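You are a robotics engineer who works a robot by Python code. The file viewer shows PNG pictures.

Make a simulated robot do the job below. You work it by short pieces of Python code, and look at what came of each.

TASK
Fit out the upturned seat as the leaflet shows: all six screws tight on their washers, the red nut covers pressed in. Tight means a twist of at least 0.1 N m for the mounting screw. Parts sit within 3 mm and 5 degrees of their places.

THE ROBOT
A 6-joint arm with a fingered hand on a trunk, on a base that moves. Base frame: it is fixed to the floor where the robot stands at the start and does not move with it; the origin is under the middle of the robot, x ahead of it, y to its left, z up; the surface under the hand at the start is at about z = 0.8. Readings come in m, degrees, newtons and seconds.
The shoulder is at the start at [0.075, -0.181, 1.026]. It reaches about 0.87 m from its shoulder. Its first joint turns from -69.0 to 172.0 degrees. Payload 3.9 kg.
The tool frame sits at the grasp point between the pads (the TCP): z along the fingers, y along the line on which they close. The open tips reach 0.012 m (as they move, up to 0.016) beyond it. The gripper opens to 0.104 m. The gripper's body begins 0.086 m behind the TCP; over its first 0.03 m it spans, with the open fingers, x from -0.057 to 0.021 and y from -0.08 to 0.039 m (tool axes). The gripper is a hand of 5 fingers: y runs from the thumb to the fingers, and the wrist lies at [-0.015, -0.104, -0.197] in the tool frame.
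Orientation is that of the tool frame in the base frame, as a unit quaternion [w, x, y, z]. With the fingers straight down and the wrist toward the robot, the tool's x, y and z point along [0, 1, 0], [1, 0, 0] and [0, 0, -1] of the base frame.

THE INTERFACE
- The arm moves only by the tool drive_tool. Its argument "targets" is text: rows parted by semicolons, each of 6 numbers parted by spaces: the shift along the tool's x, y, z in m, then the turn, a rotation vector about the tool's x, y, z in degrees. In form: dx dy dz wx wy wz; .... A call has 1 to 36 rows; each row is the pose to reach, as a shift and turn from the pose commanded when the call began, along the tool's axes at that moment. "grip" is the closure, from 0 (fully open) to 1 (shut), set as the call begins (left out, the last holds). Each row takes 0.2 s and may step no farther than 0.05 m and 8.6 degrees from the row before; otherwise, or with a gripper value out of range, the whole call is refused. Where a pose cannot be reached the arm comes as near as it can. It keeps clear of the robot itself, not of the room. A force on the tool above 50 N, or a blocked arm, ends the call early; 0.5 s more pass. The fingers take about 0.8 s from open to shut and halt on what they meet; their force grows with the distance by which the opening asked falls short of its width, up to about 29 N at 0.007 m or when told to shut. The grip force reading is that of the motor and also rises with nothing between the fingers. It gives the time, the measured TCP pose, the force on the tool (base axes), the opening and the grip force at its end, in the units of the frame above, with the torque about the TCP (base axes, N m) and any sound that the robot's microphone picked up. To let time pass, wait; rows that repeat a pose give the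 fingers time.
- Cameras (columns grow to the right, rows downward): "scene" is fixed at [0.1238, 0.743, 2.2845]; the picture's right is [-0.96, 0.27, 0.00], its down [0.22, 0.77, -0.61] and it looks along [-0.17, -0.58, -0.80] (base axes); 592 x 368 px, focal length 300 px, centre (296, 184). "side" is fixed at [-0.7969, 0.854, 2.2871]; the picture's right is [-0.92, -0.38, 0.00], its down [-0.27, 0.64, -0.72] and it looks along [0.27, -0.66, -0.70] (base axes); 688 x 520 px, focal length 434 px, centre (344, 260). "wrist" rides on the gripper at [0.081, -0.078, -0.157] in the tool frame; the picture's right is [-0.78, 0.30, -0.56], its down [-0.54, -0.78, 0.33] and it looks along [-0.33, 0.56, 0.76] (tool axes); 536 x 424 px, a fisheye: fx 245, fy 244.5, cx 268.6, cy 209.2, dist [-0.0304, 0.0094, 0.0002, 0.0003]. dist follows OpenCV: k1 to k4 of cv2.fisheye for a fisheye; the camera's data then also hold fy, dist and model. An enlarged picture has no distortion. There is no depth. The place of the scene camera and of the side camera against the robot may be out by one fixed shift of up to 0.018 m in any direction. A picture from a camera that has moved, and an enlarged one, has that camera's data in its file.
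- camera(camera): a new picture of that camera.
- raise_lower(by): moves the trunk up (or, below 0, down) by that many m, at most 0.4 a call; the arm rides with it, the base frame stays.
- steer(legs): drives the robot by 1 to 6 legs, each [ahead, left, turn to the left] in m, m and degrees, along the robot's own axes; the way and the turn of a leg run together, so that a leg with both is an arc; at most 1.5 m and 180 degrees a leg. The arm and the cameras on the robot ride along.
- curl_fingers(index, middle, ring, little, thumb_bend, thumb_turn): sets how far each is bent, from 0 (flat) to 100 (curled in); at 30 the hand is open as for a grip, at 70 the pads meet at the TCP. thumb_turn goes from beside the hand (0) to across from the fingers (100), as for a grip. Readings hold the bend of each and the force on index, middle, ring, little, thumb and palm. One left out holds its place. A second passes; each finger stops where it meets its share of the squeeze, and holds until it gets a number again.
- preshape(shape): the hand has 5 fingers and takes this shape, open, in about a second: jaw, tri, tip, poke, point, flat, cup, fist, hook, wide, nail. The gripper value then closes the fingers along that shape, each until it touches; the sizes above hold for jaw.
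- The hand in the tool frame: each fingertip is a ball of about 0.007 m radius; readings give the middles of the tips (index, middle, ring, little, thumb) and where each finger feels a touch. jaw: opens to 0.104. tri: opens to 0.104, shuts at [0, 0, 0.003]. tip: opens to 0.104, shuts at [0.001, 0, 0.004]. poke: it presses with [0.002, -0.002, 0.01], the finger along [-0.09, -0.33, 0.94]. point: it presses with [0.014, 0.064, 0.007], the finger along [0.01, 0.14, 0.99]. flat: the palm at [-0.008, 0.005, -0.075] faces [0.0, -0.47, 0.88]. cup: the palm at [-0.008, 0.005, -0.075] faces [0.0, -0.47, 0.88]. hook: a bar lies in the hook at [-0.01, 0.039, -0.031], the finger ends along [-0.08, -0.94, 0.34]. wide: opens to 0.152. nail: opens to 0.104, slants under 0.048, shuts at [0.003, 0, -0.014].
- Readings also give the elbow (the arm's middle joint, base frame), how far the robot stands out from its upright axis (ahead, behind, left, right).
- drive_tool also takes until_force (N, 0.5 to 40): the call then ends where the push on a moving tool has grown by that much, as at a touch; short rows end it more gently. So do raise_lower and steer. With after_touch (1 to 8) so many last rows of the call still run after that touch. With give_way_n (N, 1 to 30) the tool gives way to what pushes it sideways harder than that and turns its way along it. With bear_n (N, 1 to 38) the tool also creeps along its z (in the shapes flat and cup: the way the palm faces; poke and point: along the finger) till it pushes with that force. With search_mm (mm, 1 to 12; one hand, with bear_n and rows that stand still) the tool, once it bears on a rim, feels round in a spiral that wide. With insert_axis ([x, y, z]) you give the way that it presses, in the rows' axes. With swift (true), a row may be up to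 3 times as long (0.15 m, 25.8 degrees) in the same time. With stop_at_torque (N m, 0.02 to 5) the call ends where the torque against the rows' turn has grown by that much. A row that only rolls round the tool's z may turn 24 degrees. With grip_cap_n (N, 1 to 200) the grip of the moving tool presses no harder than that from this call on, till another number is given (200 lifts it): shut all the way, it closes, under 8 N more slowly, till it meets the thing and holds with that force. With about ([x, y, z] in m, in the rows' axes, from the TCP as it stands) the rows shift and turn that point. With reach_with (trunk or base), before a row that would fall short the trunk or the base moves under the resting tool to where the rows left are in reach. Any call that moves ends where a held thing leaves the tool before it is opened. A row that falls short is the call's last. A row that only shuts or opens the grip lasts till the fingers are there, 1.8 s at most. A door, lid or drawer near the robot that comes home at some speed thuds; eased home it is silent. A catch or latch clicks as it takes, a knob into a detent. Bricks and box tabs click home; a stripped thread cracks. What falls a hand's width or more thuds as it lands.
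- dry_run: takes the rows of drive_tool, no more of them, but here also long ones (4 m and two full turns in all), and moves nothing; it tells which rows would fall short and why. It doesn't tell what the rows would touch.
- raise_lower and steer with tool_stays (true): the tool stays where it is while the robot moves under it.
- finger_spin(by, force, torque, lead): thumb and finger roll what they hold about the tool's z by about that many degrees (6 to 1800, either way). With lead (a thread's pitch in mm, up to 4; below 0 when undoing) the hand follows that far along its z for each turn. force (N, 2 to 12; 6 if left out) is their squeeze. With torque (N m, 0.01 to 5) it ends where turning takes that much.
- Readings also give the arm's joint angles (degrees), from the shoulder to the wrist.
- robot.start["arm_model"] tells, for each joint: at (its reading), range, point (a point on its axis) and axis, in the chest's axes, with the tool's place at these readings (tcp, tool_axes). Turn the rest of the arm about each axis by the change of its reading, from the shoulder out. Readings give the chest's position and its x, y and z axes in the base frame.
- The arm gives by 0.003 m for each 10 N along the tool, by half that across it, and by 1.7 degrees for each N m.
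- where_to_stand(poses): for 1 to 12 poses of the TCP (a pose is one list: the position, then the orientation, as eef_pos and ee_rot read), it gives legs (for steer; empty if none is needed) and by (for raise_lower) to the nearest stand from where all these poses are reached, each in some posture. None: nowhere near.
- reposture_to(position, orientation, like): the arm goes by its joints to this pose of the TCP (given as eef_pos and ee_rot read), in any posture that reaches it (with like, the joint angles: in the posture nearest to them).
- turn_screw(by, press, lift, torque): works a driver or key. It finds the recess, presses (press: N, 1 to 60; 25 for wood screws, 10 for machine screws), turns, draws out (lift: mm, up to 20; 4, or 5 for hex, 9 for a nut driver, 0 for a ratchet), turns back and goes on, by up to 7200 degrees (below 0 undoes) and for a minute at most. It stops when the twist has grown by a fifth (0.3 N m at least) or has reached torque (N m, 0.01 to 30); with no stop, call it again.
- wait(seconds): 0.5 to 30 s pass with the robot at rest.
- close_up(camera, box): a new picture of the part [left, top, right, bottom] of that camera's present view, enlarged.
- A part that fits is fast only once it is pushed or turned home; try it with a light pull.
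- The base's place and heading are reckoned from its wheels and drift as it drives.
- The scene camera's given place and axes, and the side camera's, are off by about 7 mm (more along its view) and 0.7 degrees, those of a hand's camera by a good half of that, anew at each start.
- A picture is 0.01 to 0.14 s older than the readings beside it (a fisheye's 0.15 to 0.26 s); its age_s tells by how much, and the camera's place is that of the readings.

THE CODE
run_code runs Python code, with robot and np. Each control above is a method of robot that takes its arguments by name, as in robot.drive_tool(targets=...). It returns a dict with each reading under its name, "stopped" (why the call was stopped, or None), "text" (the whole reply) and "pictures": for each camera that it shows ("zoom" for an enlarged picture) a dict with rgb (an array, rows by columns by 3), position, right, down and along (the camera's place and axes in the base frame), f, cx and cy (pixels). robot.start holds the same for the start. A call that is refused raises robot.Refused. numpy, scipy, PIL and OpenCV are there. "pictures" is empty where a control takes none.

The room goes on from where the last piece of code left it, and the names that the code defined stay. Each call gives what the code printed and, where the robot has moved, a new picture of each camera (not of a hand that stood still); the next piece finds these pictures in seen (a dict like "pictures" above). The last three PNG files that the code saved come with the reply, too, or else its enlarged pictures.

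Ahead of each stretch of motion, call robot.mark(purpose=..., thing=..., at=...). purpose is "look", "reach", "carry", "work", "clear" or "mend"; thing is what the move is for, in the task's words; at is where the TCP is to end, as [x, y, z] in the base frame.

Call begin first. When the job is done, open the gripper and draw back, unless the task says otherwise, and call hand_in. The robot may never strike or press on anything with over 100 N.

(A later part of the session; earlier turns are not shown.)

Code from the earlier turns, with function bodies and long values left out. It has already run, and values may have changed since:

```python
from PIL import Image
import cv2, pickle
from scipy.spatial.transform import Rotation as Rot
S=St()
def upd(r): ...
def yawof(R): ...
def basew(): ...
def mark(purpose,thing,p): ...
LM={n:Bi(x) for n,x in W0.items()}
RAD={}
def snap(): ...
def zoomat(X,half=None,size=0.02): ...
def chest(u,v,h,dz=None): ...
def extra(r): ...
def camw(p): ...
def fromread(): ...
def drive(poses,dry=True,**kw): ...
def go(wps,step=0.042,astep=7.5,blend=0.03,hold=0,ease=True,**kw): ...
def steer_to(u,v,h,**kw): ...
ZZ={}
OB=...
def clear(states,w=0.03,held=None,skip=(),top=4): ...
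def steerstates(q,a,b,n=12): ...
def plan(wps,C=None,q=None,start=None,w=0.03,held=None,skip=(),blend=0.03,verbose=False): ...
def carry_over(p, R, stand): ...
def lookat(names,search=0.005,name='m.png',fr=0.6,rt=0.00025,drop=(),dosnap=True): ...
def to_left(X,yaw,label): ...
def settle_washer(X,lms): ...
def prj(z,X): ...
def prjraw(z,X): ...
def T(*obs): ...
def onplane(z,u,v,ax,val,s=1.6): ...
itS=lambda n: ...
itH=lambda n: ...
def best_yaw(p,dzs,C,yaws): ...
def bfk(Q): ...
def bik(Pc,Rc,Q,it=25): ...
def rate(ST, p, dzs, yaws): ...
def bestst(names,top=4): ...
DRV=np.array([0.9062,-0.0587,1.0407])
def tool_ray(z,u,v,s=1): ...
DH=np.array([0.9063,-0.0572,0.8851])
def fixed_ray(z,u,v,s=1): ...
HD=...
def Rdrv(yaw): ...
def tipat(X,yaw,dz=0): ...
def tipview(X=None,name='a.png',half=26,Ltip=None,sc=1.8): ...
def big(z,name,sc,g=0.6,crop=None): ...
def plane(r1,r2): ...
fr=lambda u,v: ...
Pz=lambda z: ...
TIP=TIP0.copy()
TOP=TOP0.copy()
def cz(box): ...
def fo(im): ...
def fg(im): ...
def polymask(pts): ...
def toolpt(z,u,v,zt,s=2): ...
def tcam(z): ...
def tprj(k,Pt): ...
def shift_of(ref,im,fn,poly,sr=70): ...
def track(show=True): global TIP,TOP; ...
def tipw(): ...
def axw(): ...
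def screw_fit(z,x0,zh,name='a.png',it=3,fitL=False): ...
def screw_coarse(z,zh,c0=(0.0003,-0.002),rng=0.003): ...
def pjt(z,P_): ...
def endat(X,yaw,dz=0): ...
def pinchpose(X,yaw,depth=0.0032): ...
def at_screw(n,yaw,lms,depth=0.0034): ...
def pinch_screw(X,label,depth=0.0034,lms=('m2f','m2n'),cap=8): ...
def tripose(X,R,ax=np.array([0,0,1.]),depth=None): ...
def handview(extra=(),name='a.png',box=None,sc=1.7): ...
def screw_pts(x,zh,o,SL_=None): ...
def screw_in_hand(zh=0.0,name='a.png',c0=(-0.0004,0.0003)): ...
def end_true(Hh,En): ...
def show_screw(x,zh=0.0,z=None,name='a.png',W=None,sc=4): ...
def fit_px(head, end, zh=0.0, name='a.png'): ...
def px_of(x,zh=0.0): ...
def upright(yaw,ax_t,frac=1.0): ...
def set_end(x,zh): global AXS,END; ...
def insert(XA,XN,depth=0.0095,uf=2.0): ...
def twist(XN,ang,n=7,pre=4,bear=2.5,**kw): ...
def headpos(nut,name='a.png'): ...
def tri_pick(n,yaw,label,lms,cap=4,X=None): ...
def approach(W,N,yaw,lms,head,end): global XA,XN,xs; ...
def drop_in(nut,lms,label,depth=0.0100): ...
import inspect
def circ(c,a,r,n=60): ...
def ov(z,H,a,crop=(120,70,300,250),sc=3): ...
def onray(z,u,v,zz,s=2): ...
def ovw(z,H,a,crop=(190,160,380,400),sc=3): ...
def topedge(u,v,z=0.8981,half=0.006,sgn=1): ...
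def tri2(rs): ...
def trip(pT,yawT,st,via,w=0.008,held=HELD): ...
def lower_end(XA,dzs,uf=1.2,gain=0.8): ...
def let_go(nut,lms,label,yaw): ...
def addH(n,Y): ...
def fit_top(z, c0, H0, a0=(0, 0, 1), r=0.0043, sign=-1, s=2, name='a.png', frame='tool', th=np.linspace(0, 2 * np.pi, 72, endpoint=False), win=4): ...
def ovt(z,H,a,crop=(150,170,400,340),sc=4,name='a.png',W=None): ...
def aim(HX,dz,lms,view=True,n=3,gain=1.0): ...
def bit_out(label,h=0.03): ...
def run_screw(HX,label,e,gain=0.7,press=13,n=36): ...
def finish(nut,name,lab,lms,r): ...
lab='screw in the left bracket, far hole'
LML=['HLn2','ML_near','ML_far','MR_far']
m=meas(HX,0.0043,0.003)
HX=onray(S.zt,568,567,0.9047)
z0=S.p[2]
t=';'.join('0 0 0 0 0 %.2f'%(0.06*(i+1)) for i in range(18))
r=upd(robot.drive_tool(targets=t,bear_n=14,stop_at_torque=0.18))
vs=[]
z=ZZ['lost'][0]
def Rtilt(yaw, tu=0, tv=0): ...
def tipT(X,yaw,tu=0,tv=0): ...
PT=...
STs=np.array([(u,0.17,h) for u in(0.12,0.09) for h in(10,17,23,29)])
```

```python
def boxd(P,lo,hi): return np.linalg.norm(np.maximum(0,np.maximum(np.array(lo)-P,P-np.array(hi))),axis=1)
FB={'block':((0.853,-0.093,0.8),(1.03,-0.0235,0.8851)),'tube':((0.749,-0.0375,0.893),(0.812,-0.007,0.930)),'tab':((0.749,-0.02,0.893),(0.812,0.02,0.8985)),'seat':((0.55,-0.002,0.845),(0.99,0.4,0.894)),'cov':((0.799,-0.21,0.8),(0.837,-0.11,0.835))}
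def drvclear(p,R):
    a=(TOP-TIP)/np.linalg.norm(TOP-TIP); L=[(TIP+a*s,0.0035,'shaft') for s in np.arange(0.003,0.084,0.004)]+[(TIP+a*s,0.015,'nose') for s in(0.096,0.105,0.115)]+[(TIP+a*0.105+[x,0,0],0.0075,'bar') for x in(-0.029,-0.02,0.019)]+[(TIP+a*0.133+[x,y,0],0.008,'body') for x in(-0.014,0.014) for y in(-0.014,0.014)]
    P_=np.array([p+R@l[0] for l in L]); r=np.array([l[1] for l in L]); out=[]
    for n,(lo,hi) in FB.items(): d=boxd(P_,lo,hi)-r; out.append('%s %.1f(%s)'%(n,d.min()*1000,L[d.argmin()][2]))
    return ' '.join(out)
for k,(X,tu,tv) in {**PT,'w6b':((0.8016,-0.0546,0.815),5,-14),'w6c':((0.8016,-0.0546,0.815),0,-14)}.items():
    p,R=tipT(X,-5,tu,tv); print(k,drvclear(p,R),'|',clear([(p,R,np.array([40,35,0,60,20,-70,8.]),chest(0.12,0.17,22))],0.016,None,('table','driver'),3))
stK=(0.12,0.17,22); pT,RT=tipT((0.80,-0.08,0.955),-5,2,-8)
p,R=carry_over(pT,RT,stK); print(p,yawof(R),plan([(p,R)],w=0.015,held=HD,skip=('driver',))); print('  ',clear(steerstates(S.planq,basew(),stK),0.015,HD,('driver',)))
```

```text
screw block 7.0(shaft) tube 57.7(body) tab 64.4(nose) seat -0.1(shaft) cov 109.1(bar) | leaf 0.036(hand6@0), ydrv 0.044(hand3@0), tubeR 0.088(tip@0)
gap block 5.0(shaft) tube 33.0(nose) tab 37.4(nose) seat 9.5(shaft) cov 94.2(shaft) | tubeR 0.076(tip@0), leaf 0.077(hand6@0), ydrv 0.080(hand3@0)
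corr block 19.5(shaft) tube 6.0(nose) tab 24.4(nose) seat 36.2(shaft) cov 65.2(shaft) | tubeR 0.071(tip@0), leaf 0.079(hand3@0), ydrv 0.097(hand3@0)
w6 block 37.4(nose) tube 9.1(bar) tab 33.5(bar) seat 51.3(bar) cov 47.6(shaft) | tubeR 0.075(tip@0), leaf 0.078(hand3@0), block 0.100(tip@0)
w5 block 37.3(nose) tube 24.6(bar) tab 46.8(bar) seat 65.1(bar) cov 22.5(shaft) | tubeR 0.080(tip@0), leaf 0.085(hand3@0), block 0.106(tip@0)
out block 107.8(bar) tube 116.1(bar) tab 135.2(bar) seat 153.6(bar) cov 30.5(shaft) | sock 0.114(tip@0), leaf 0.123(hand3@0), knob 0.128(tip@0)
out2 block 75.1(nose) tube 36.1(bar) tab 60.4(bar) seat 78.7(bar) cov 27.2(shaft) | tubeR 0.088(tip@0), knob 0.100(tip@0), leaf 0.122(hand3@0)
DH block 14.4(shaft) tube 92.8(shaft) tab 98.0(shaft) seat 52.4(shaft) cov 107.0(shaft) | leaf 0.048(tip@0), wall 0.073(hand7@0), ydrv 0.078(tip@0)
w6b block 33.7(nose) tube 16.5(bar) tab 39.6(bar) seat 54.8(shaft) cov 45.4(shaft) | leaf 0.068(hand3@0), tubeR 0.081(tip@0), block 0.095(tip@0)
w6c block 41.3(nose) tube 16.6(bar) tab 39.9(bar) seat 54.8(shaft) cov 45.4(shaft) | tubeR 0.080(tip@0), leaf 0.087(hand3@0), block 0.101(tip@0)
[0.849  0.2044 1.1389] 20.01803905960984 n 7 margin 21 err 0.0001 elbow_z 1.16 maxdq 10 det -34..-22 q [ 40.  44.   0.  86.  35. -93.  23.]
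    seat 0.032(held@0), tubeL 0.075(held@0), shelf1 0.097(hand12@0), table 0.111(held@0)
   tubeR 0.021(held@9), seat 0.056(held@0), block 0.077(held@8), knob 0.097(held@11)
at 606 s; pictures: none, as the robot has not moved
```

```python
mark('mend','the two washers by the bracket and the dropped screw',pT)
go([(p,R)],step=0.035,astep=5); steer_to(*stK)
LMK=['HRn2','HRf2','w5','w6','m2f','m2n','MR_near','MR_far']
lookat(LMK,search=0.008); track(); print(tipw(),axw())
z=zoomat(np.array([0.84,-0.04,0.83]),half=70); big(z,'a.png',2,0.55)
S.zlost2=zoomat(np.array([0.889,-0.004,0.82]),half=15); big(S.zlost2,'b.png',1.5,0.45)
```

```text
t 608.6 stopped: None | tcp [0.8483 0.2017 1.1394] yaw 20.2 z [-0.1    0.091 -0.991] F [-1.2, -0.5, -3.5] T [-0.02, 0.0, -0.02] w 0.0294 gf 29.1 ff [13.8, 14.1, 0.0, 0.0, 27.6, 0.0] q [ 40.  44.   0.  88.  35. -94.  24.] 
   > touch: [[0.0078, 0.0178, 0.0036], [-0.0085, 0.0198, 0.0049], -, -, [-0.0022, -0.0229, 0.003]]
t 610.8 stopped: None | tcp [ 0.8072 -0.1041  1.1389] yaw -4.4 z [-0.051  0.123 -0.991] F [0.0, 0.6, -3.7] T [0.01, -0.02, 0.0] w 0.0296 gf 29.6 ff [12.7, 14.8, 0.0, 0.0, 27.5, 0.0] q [ 40.  44.   0.  88.  35. -94.  24.] 
   > touch: [[0.0077, 0.0178, 0.0036], [-0.0087, 0.0201, 0.0047], -, -, [-0.0025, -0.0223, 0.0026]]
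base [ 0.1207  0.1729 22.0192]
HRn2 [-0.1  2.6] r4.35 f0.94 | HRf2 [-0.3  2.6] r4.34 f0.92 | w5 [0.3 2.9] r8.94 f1.00 | w6 [0.3 2.9] r8.92 f1.00 | m2f [0.3 2.4] r3.65 f0.97 | m2n [0.2 2. ] r3.62 f1.00 | MR_near [-0.3  3.1] r3.48 f0.60 | MR_far [-0.2  3.3] r3.53 f0.86 | 
used ['HRn2', 'HRf2', 'w5', 'w6', 'm2f', 'm2n', 'MR_far'] | cmd [ 0.8072 -0.1041  1.1389]
dc [-0.08  6.61  1.87  4.82  6.39  1.74] sd [0.45 0.37 0.9  1.04 0.84 1.26] rms mm 0.06 tips [1.4 0.3 1.3] T [ 0.5 -4.9 -0.   0.   0.  13.3]
 view 175 dv [ 0.   -0.04 -0.56  1.24  0.15  0.12] rms 0.07 7
tool [ 0.807  -0.107   1.1382] yaw -4.48 z [-0.0496  0.1269 -0.9907] vs reading mm [-0.1  0.6 -0.7]
driver shift mm [-1.75  0.42 -0.54] rot deg [ 0.48 -0.66 -7.74] TIP [ -2.29  -0.12 186.96] res px 4.88 fit [0.047, 0.046, 0.064, 0.101, 0.036]
[ 0.7974 -0.0855  0.9527] [-0.0418  0.1264 -0.9911]
at 611 s; pictures: scene, wrist, side, m.png, a.png, b.png
```

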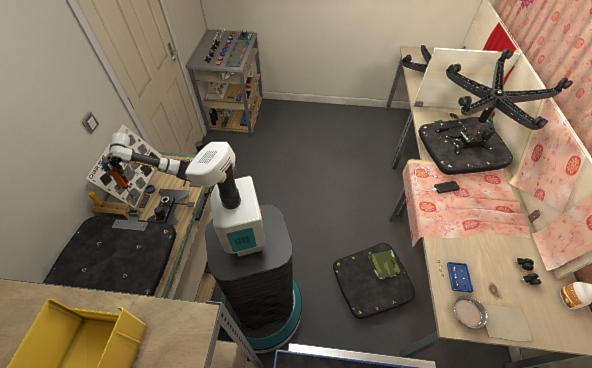

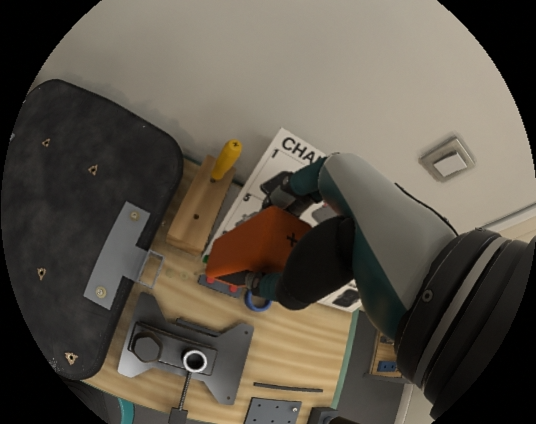

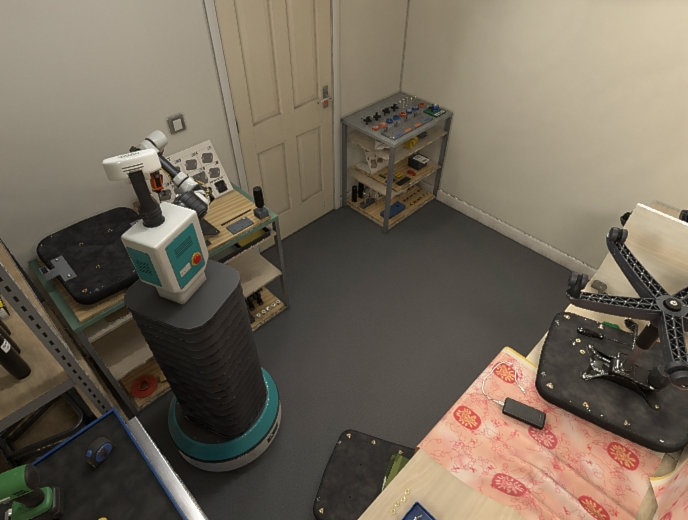

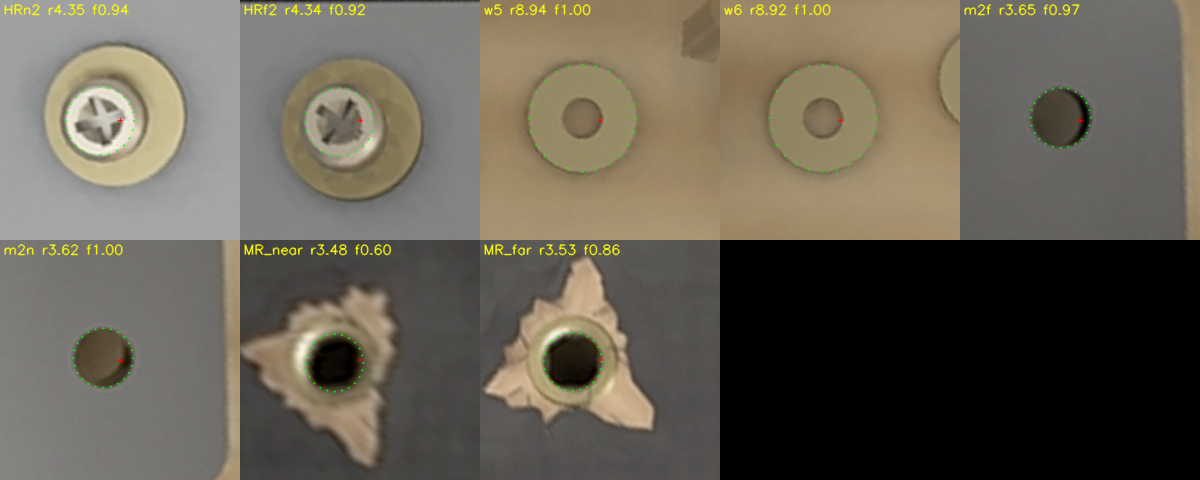

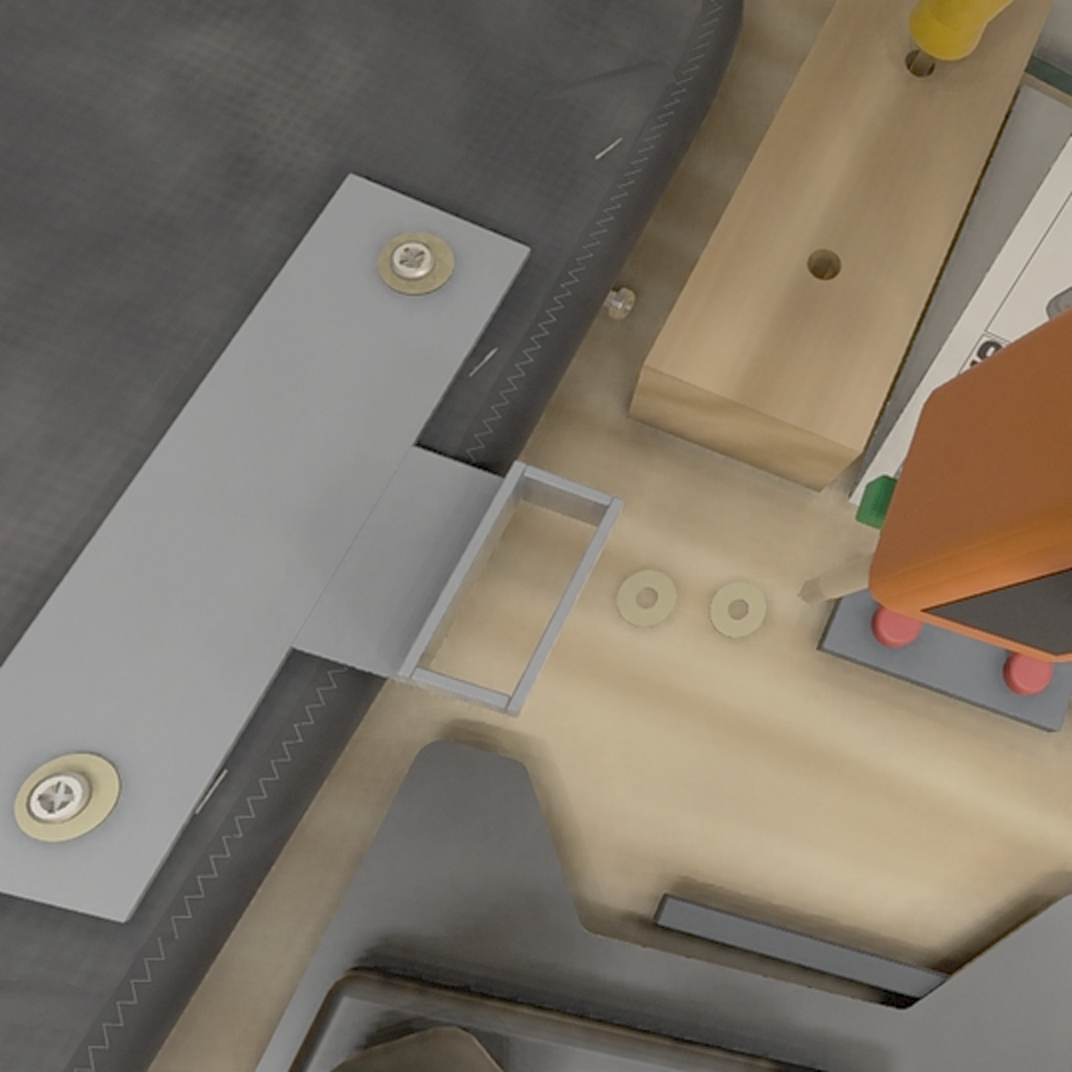

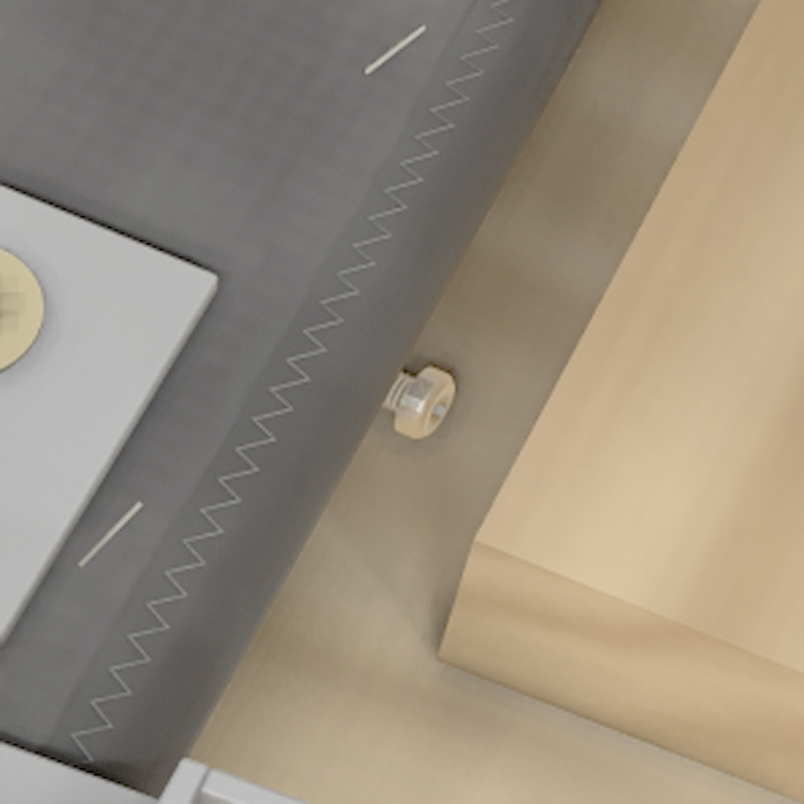

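```python
print(LM['w5'],LM['w6'])
W5=np.r_[LM['w5'][:2],0.8161]; p,R=tipT(W5+[0,0,0.003],-5,2,-6); print(drvclear(p,R))
mark('mend','washer by the bracket',p)
go([(p+[0,0,0.03],R),(p,R)],step=0.03,hold=2)
LMK=['HRn2','HRf2','w6','m2f','MR_far','MR_near']
lookat(LMK); track(); e=tipw()-W5; print(e*1000); tipview(W5,half=12,sc=2)
```

```text
[ 0.8082 -0.0833  0.816 ] [ 0.8019 -0.0547  0.8167]
block 35.8(nose) tube 30.5(bar) tab 54.2(bar) seat 72.4(bar) cov 21.4(shaft)
t 612.7 stopped: None | tcp [ 0.8158 -0.1022  1.0075] yaw -4.7 z [-0.045  0.104 -0.994] F [-0.6, -0.1, -3.7] T [-0.01, -0.04, 0.02] w 0.0296 gf 28.9 ff [13.2, 14.0, 0.1, 0.0, 27.1, 0.1] q [ 29.  38.   0.  80.  28. -77.  22.] 
   > mean force: [0.79, -0.18, -3.27]
   > touch: [[0.0082, 0.0178, 0.0042], [-0.0085, 0.0199, 0.0053], -, -, [-0.002, -0.0231, 0.0035]]
HRn2 [ 1.8 -1.9] r4.31 f0.93 | HRf2 [ 1.  -1.9] r4.30 f0.90 | w6 [ 1.2 -1.8] r8.91 f1.00 | m2f [ 1.  -1.2] r3.63 f1.00 | MR_far [ 1.  -2.8] r3.51 f0.78 | 
used ['HRn2', 'HRf2', 'w6', 'm2f', 'MR_far'] | cmd [ 0.8165 -0.1007  1.0051]
dc [-0.08  6.61  1.85  4.84  6.38  1.73] sd [0.45 0.37 0.89 1.03 0.84 1.26] rms mm 0.06 tips [1.4 0.3 1.3] T [-0.1 -4.8  0.   0.  -0.  14.2]
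 view 176 dv [-0.41  0.24  1.1   2.    1.01  1.03] rms 0.02 5
tool [ 0.8165 -0.1005  1.0058] yaw -4.66 z [-0.0449  0.1053 -0.9934] vs reading mm [ 1.3  1.  -1.7]
driver shift mm [-1.    0.2  -0.75] rot deg [ 0.38 -0.8  -6.2 ] TIP [ -1.98   0.01 186.76] res px 5.2 fit [0.038, 0.035, 0.053, 0.087, 0.036]
[-0.2288  0.5928  3.9362]
(255, 0, 0) [551.9 545. ]
(255, 0, 255) [551.9 545. ]
(0, 255, 0) [550.2 550.3]
at 613 s; pictures: scene, wrist, side, m.png, a.png
```

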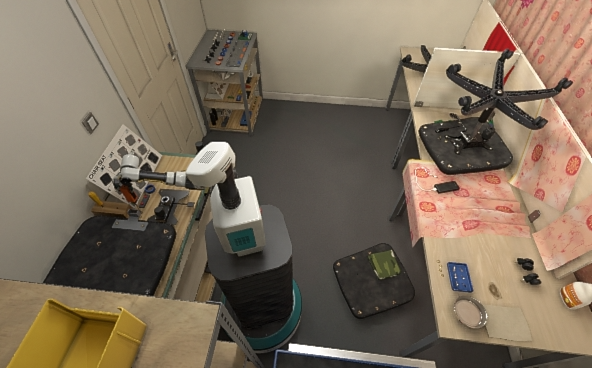

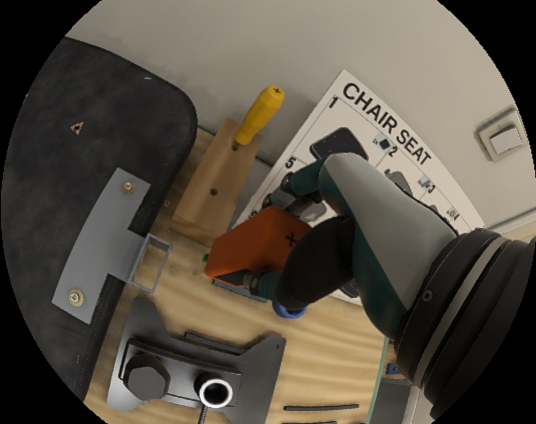

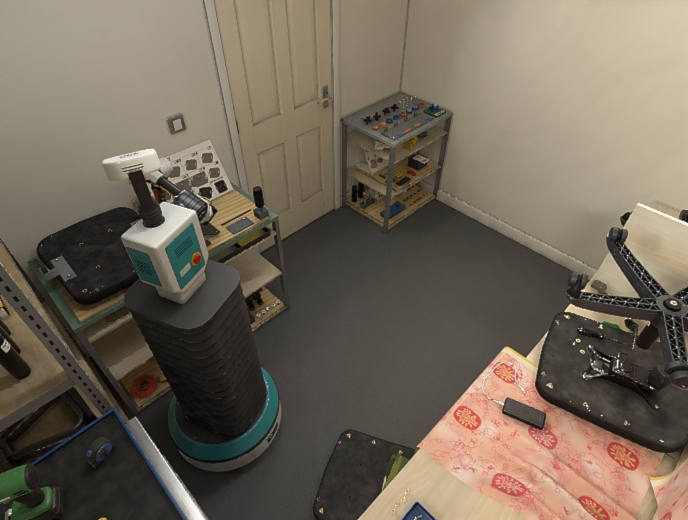

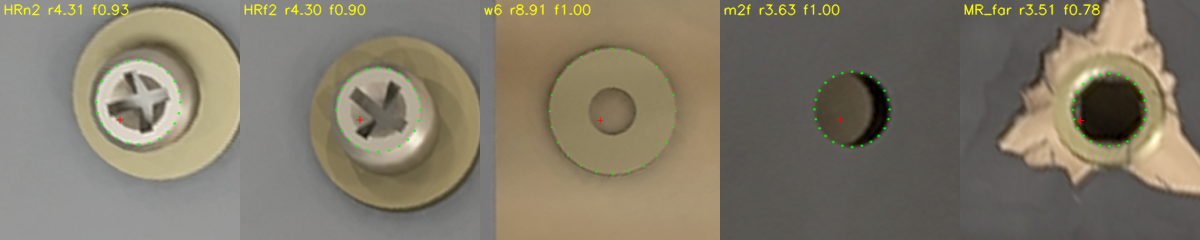

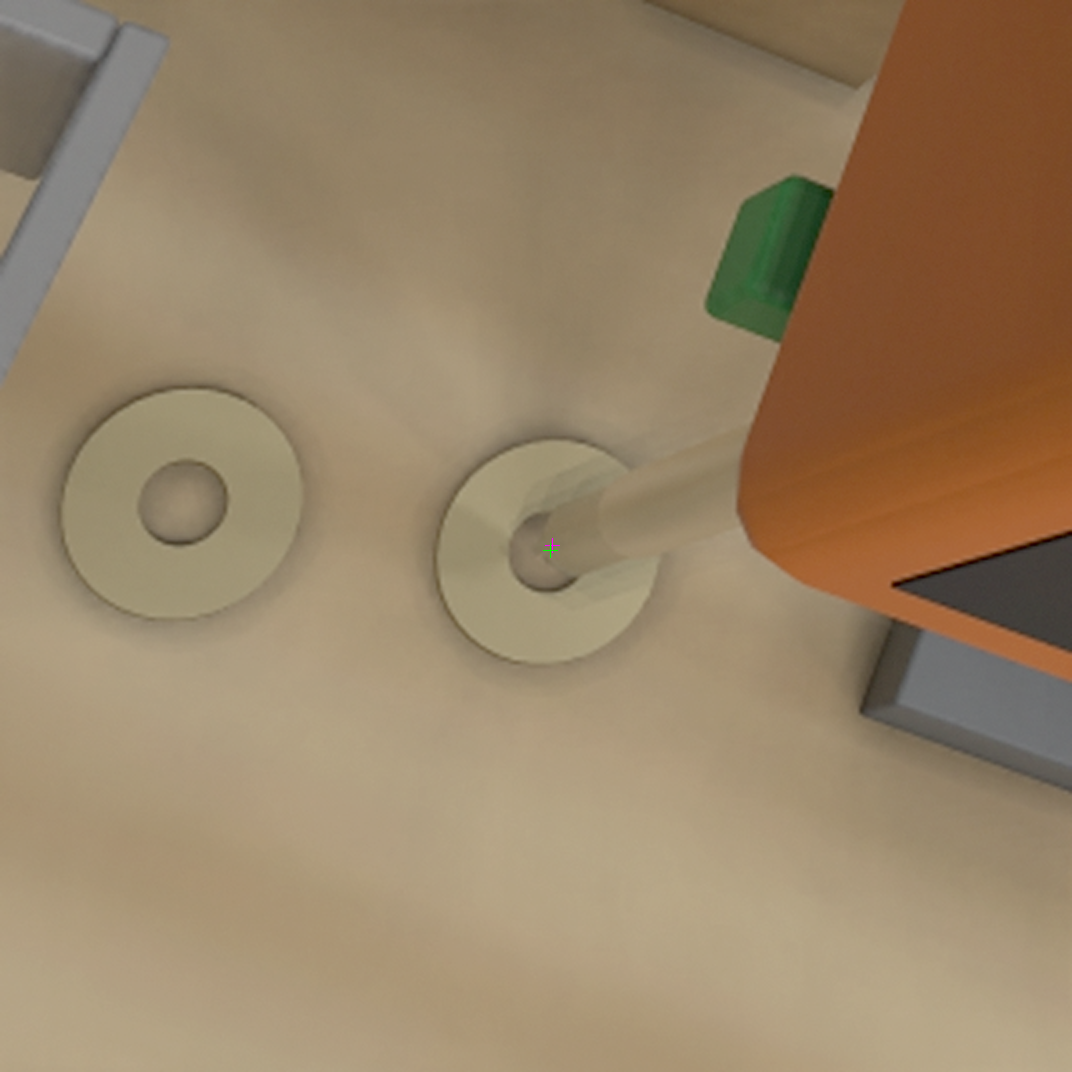

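```python
import inspect
print(S.pw, yawof(S.Rw))
print(LM.keys())
```

```text
[ 0.8165 -0.1005  1.0058] -4.657090643628098
dict_keys(['BR_far', 'BR_near', 'CR', 'ML_far', 'ML_near', 'MR_far', 'MR_near', 'blk1', 'blk2', 'blk2b', 'br1_far', 'br1_near', 'br2_far', 'br2_near', 'c1', 'c2', 'dhole', 'drv', 'knob', 'lift', 'mechA', 'mech_far', 'mech_near', 'ring', 's1', 's2', 's3', 's4', 's5', 's6', 'sock', 'w1', 'w2', 'w3', 'w4', 'w5', 'w6', 'ydrv', 'BL_far', 'BL_near', 'CL', 'hLf', 'hLn', 'm2f', 'm2n', 'hRf', 'hRn', 'wRn', 'WRn', 'WRf', 'WLf', 'WLn', 'HRf', 'p1', 'p2', 'HRn', 'HLf', 'HLn', 'HRf2', 'HRn2', 'HLn2', 'HLf2'])
at 613 s; pictures: none, as the robot has not moved
```

```python
p=snap(); Image.fromarray(np.clip(255*(p['rgb']/255.)**0.7,0,255).astype('uint8')).resize((1072,848),Image.BICUBIC).save('a.png')
z=robot.close_up(camera='scene',box=[230,60,400,190])['pictures']['zoom']; print(z['rgb'].shape)
Image.fromarray(robot.camera(camera='scene')['pictures']['scene']['rgb']).resize((1184,736),Image.BICUBIC).save('b.png')
Image.fromarray(robot.camera(camera='side')['pictures']['side']['rgb']).save('c.png')
```

```text
(368, 592, 3)
at 613 s; pictures: a.png, b.png, c.png
```

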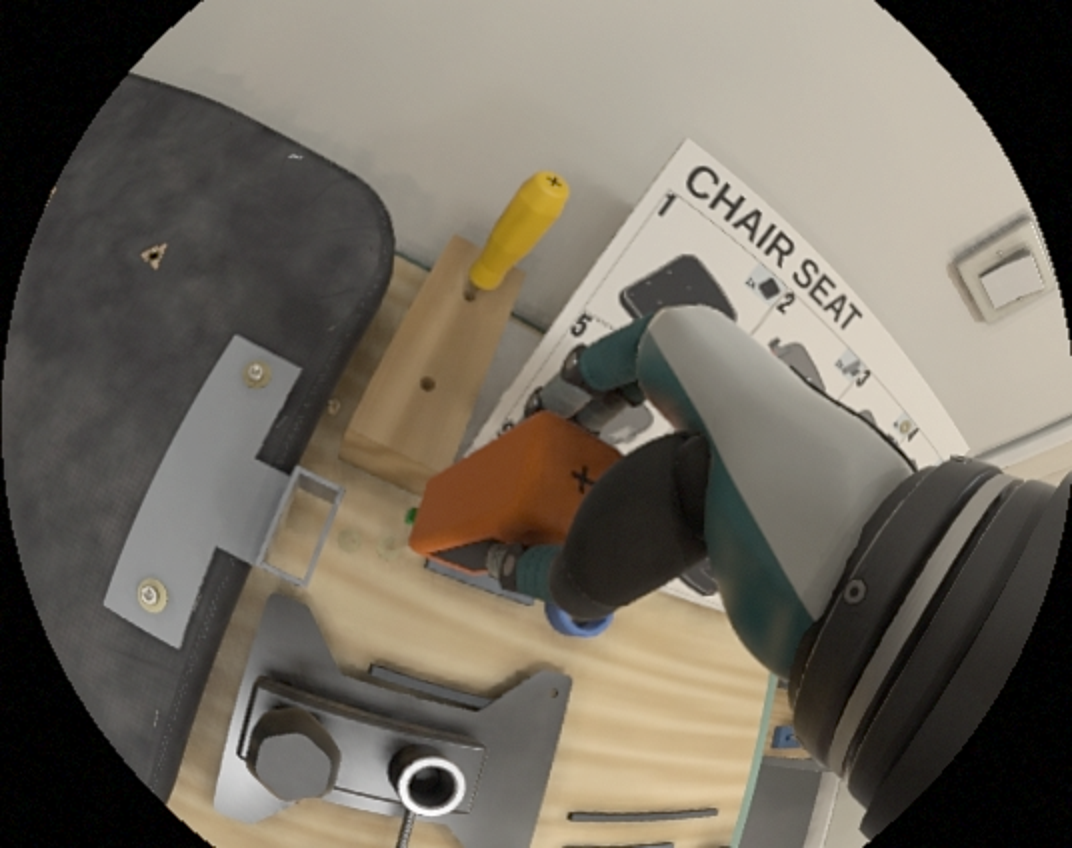

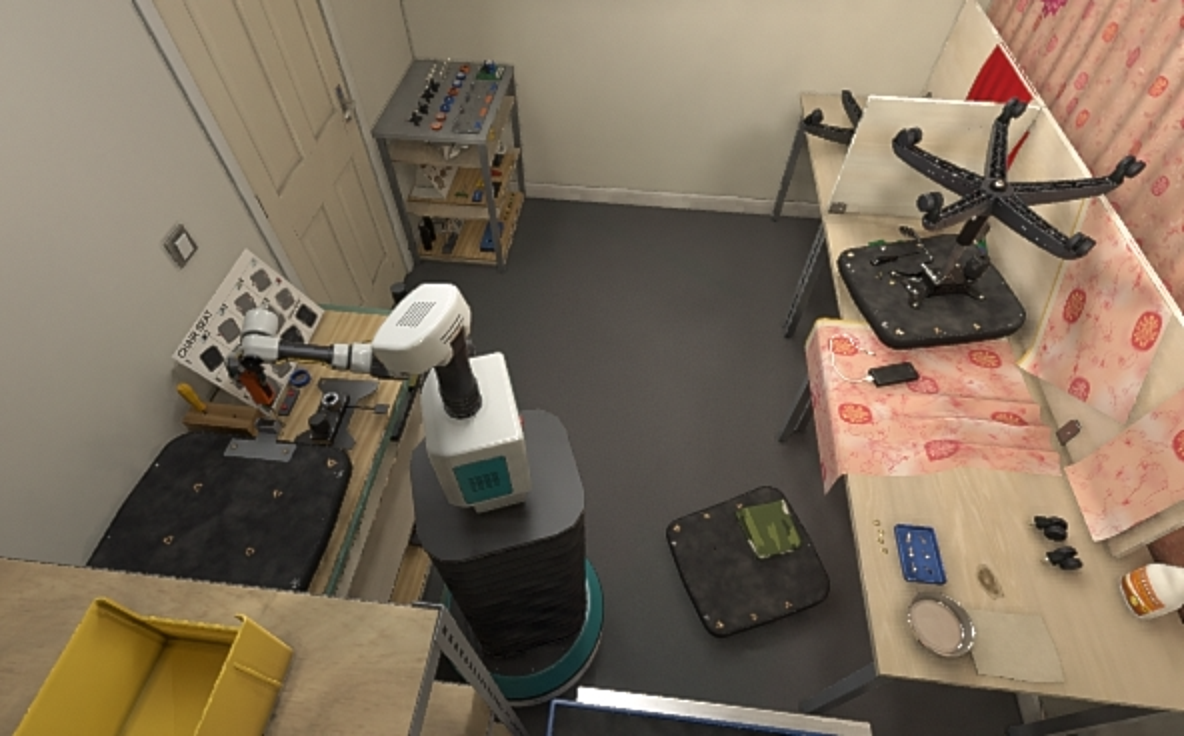

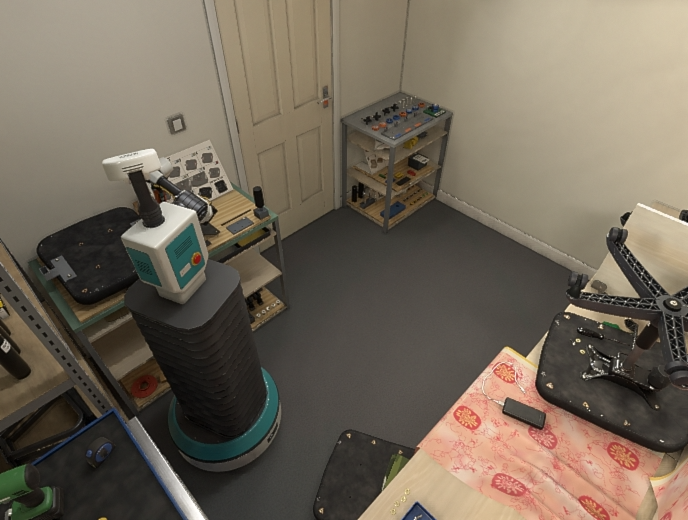

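```python
mark('mend','washer out of the way of the lost screw',S.pw+[0,0,-0.006])
e=tipw()-W5; print(e*1000)
p0=S.pw-np.r_[e[:2],0]; R0=S.Rw.copy()
r=drive([(p0+[0,0,-z],R0) for z in (0.002,0.003,0.004,0.005,0.006,0.007,0.008)],dry=False,until_force=1.5)
lookat(LMK); track(); print('tip',tipw(),(tipw()-W5)*1000); tipview(W5,half=10,sc=2)
```

```text
[-0.2288  0.5928  3.9362]
t 614.5 stopped: stopped in row 6: the force on the tool changed by as much as was asked; the commanded pose now lies on the row's line, as far along as the tool got | tcp [ 0.815  -0.1031  1.0021] yaw -4.6 z [-0.045  0.104 -0.994] F [0.5, -0.1, -1.6] T [-0.04, 0.01, -0.01] w 0.0295 gf 29.0 ff [12.5, 14.8, 0.1, 0.1, 27.1, 0.0] q [ 29.  38.   0.  80.  28. -76.  22.] 
   > touch: [[0.0081, 0.0175, 0.0041], [-0.009, 0.0205, 0.0049], -, -, [-0.0027, -0.0227, 0.0029]]
   > stopped in row 6: the force on the tool changed by as much as was asked; the commanded pose now lies on the row's line, as far along as the tool got
HRn2 [ 0.2 -1.2] r4.37 f0.93 | HRf2 [ 0.2 -1.3] r4.30 f0.90 | w6 [ 0.2 -1.5] r8.94 f1.00 | m2f [-0.1 -1.7] r3.66 f1.00 | MR_far [ 0.3 -1.4] r3.56 f0.90 | 
used ['HRn2', 'HRf2', 'w6', 'm2f', 'MR_far'] | cmd [ 0.815  -0.1031  1.0021]
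dc [-0.08  6.61  1.85  4.85  6.38  1.73] sd [0.45 0.37 0.89 1.03 0.84 1.26] rms mm 0.06 tips [1.4 0.3 1.3] T [-0.2 -4.6  0.   0.   0.  14.5]
 view 178 dv [ 0.04  0.52 -0.23  1.35  0.48  0.66] rms 0.01 5
tool [ 0.8163 -0.1009  1.0005] yaw -4.68 z [-0.0447  0.1045 -0.9935] vs reading mm [ 1.3  1.8 -1.6]
driver shift mm [-1.8   0.45 -0.49] rot deg [ 0.49 -0.76 -7.46] TIP [ -2.67  -0.1  187.02] res px 5.92 fit [0.046, 0.046, 0.061, 0.099, 0.038]
tip [ 0.8076 -0.084   0.8144] [-0.5945 -0.6135 -1.6659]
(255, 0, 0) [555.5 534. ]
(255, 0, 255) [555.5 534. ]
(0, 255, 0) [555.5 522.1]
at 615 s; pictures: scene, wrist, side, m.png, a.png
```

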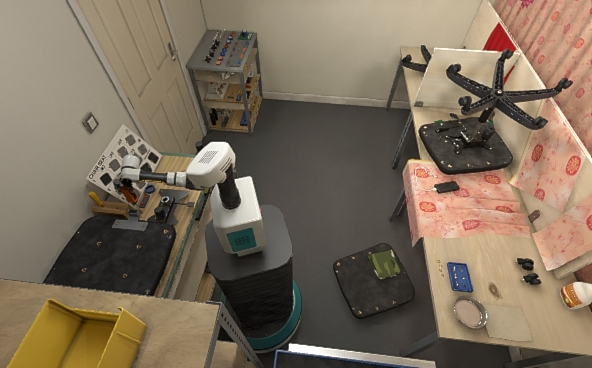

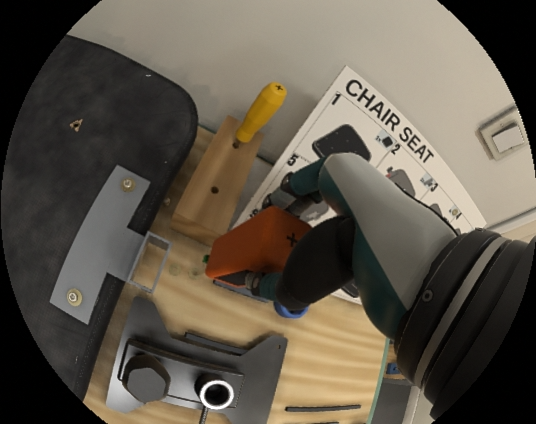

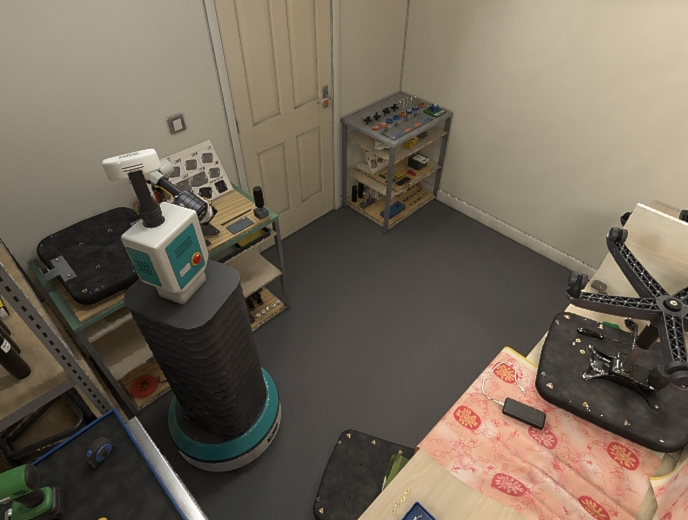

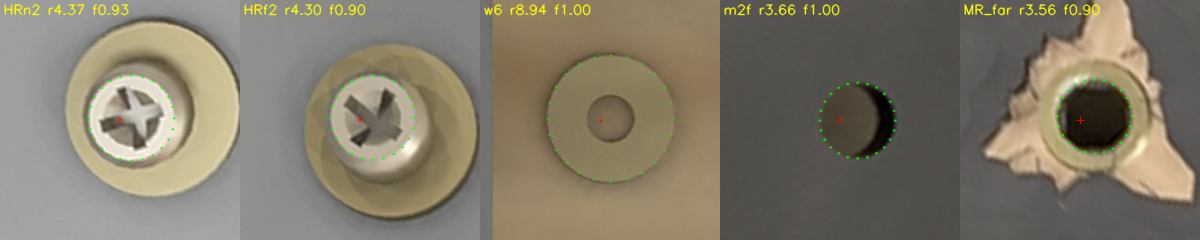

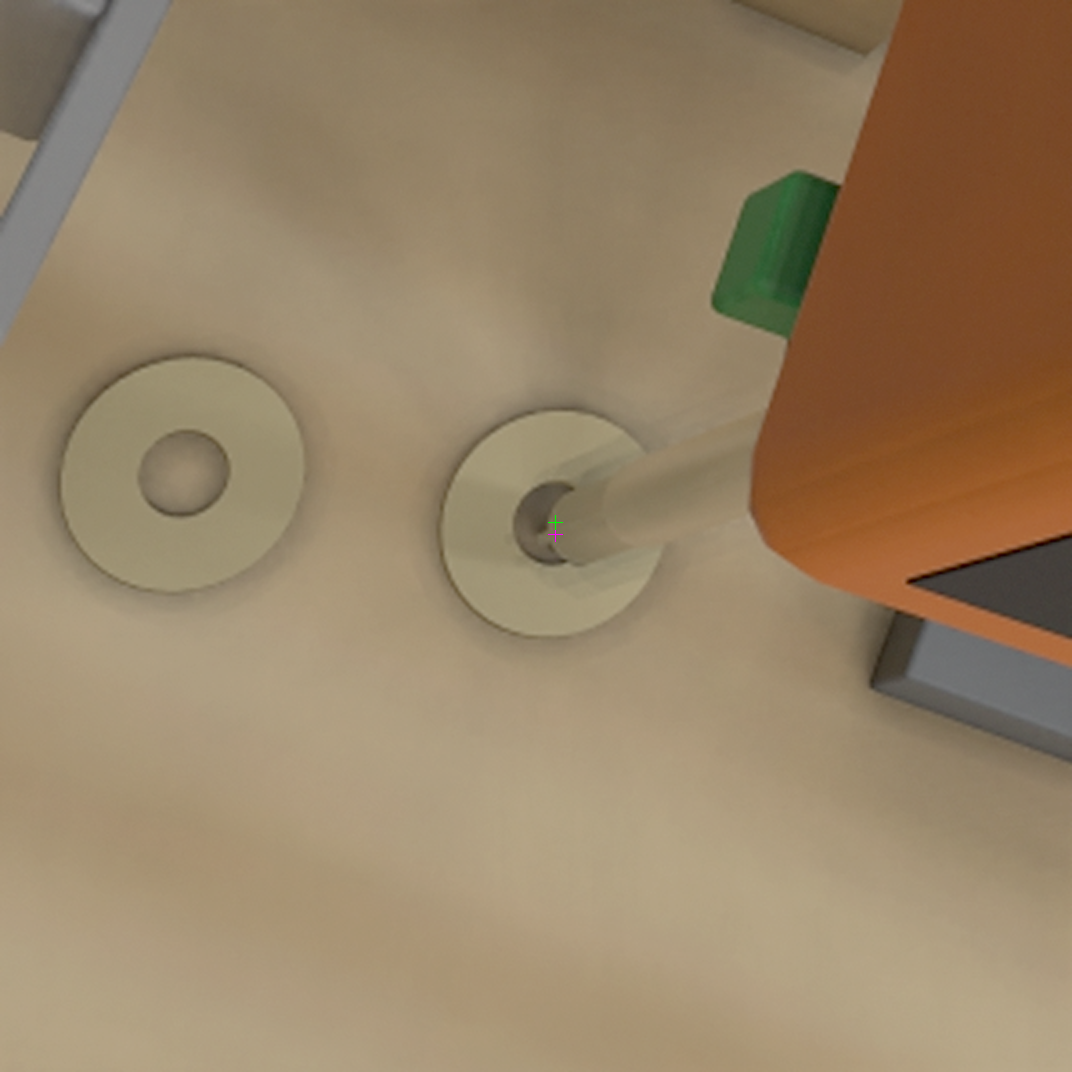

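```python
Tw=onray(S.zt,545,541,0.8145,2); TIPn=S.Rw.T@(Tw-S.pw); print(Tw,TIPn*1000)
TIP=TIPn.copy(); print('axis',axw())
RAD.pop('w5',None)
def tipgo(pts,R=None,step=0.012,hold=2,blend=0.01,astep=3,**kw):
    wps=[]
    for a in pts:
        X,Ra=(a if isinstance(a,tuple) and len(a)==2 else (a,S.Rw if R is None else R))
        wps.append((np.array(X,float)-Ra@TIP,Ra))
    return go(wps,step=step,astep=astep,blend=blend,hold=hold,**kw)
X1=np.array([0.778,-0.103,0.8151])
mark('mend','washer out of the way of the lost screw',np.array([0.762,-0.175,0.8151])-S.Rw@TIP)
r=tipgo([tipw()+[-0.002,-0.001,0.0006],X1],step=0.010,blend=0.001)
lookat(LMK); print('tip',tipw()); tipview(None,half=14,sc=2)
```

```text
[ 0.8068 -0.0834  0.8145] [ -2.161   -0.9505 187.0471]
axis [-0.0407  0.1048 -0.9937]
t 616.6 stopped: None | tcp [ 0.7856 -0.1206  1.0011] yaw -4.6 z [-0.042  0.102 -0.994] F [-0.1, -0.2, -3.3] T [-0.02, -0.02, 0.0] w 0.0296 gf 29.1 ff [13.4, 13.6, 0.0, 0.1, 26.8, 0.0] q [ 20.  45.   0.  88.  34. -75.  27.] 
   > mean force: [-0.24, -0.22, -2.9]
   > touch: [[0.0076, 0.0177, 0.0045], [-0.0084, 0.0205, 0.0048], -, -, [-0.0024, -0.0229, 0.0025]]
HRn2 [ 0.  -0.2] r4.38 f0.93 | HRf2 [ 0.2 -0.6] r4.33 f0.89 | w6 [ 0.  -0.7] r8.95 f1.00 | m2f [-0.1 -1.3] r3.65 f1.00 | MR_far [ 0.4 -0.1] r3.53 f0.86 | 
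used ['HRn2', 'HRf2', 'w6', 'm2f', 'MR_far'] | cmd [ 0.7875 -0.1205  1.0011]
dc [-0.08  6.61  1.86  4.86  6.4   1.73] sd [0.45 0.37 0.89 1.03 0.84 1.26] rms mm 0.06 tips [1.4 0.3 1.3] T [-0.2 -4.3 -0.   0.   0.  14.4]
 view 179 dv [-0.18  0.51 -0.93  0.13 -0.98  0.09] rms 0.04 5
tool [ 0.7876 -0.1206  1.0011] yaw -4.70 z [-0.0439  0.1044 -0.9936] vs reading mm [ 1.9 -0.1  0.1]
tip [ 0.7782 -0.1031  0.8151]
(255, 0, 0) [550.3 535.7]
(255, 0, 255) [550.3 535.7]
at 617 s; pictures: scene, wrist, side, m.png, a.png
```

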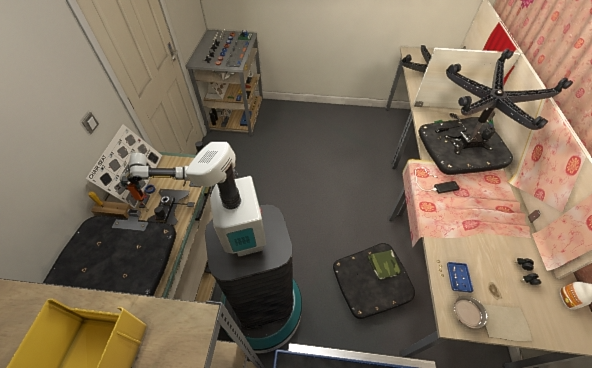

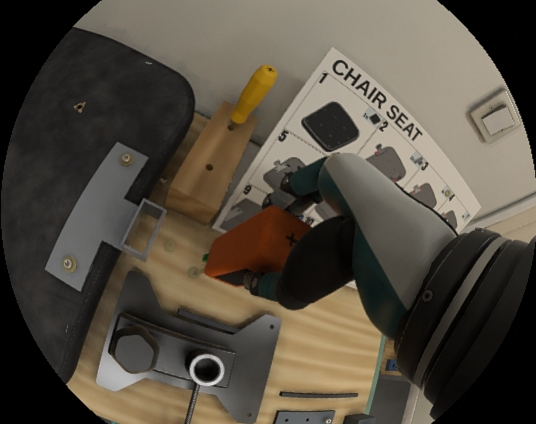

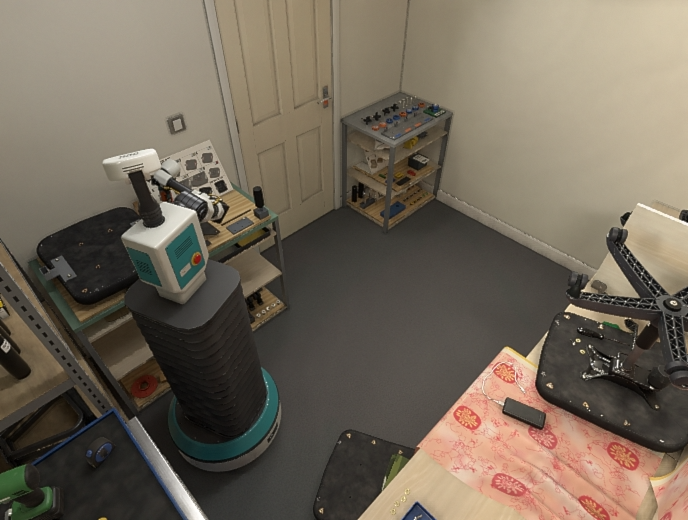

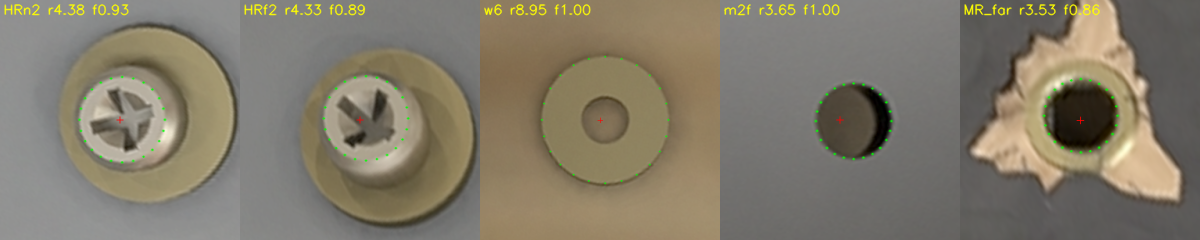

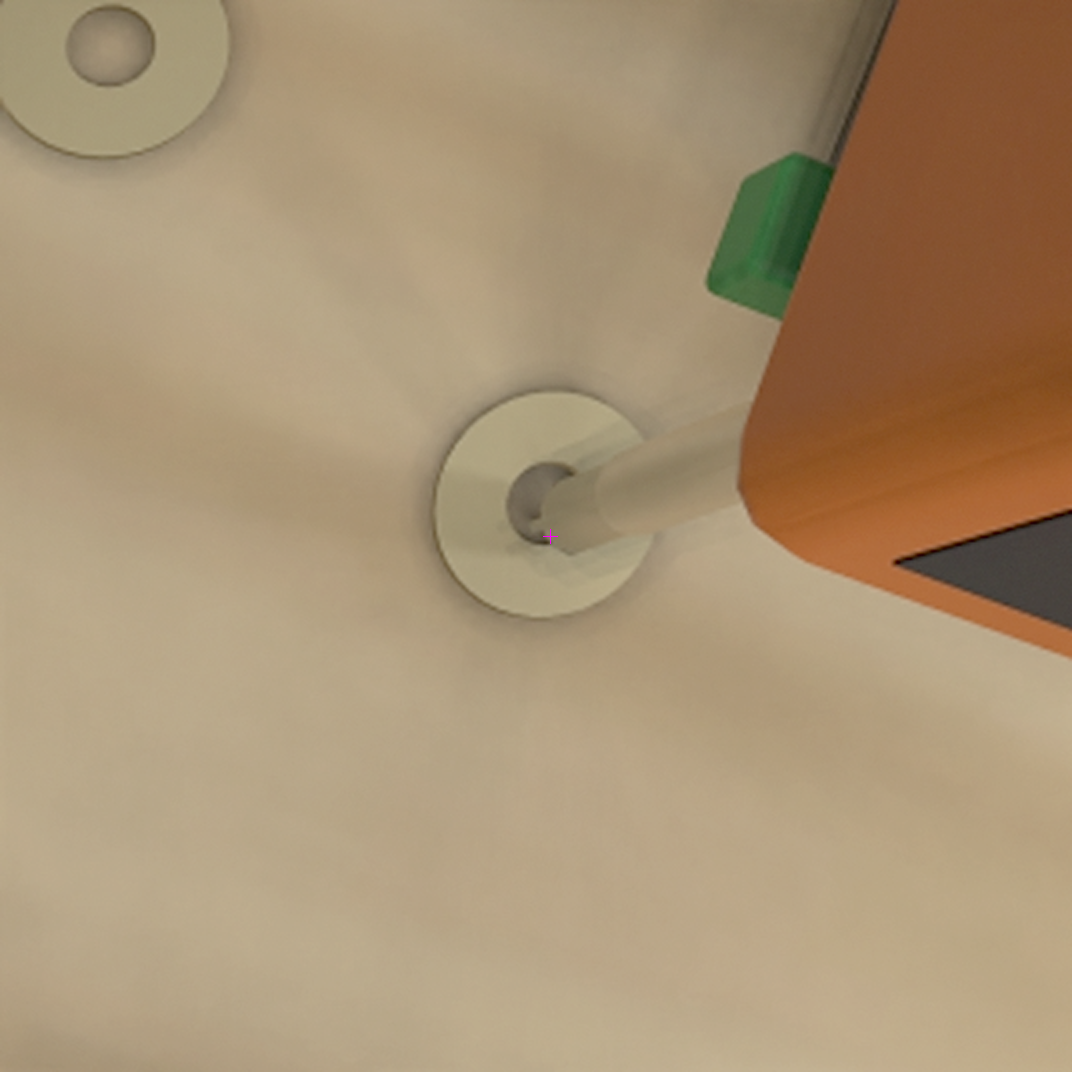

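```python
X2=np.array([0.766,-0.13,0.8150]); X3=np.array([0.766,-0.188,0.8150])
W6=LM['w6'].copy(); R6=Rtilt(-5,4,-12)
print(drvclear(*tipT(W6+[0,0,-0.001],-5,4,-12)),'|',drvclear(X3-S.Rw@TIP,S.Rw))
r=tipgo([X2,X3],step=0.014,blend=0.012,hold=1)
snap(); tipview(None,half=14,sc=1.2,name='b.png')
```

```text
block 35.7(nose) tube 13.0(bar) tab 37.2(bar) seat 54.2(shaft) cov 46.5(shaft) | block 117.0(bar) tube 135.2(bar) tab 154.3(bar) seat 172.7(bar) cov 28.7(shaft)
t 619.4 stopped: None | tcp [ 0.7726 -0.2046  1.0039] yaw -4.6 z [-0.042  0.102 -0.994] F [0.3, -0.4, -3.0] T [-0.02, -0.03, 0.01] w 0.0295 gf 28.9 ff [13.1, 15.3, 0.0, 0.0, 28.5, 0.1] q [ 10.  60.   0.  85.  50. -64.  26.] 
   > touch: [[0.0079, 0.0177, 0.0037], [-0.0078, 0.0217, 0.0053], -, -, [-0.0038, -0.0233, 0.0021]]
(255, 0, 0) [331.9 319.7]
(255, 0, 255) [331.9 319.7]
at 619 s; pictures: scene, wrist, side, b.png
```

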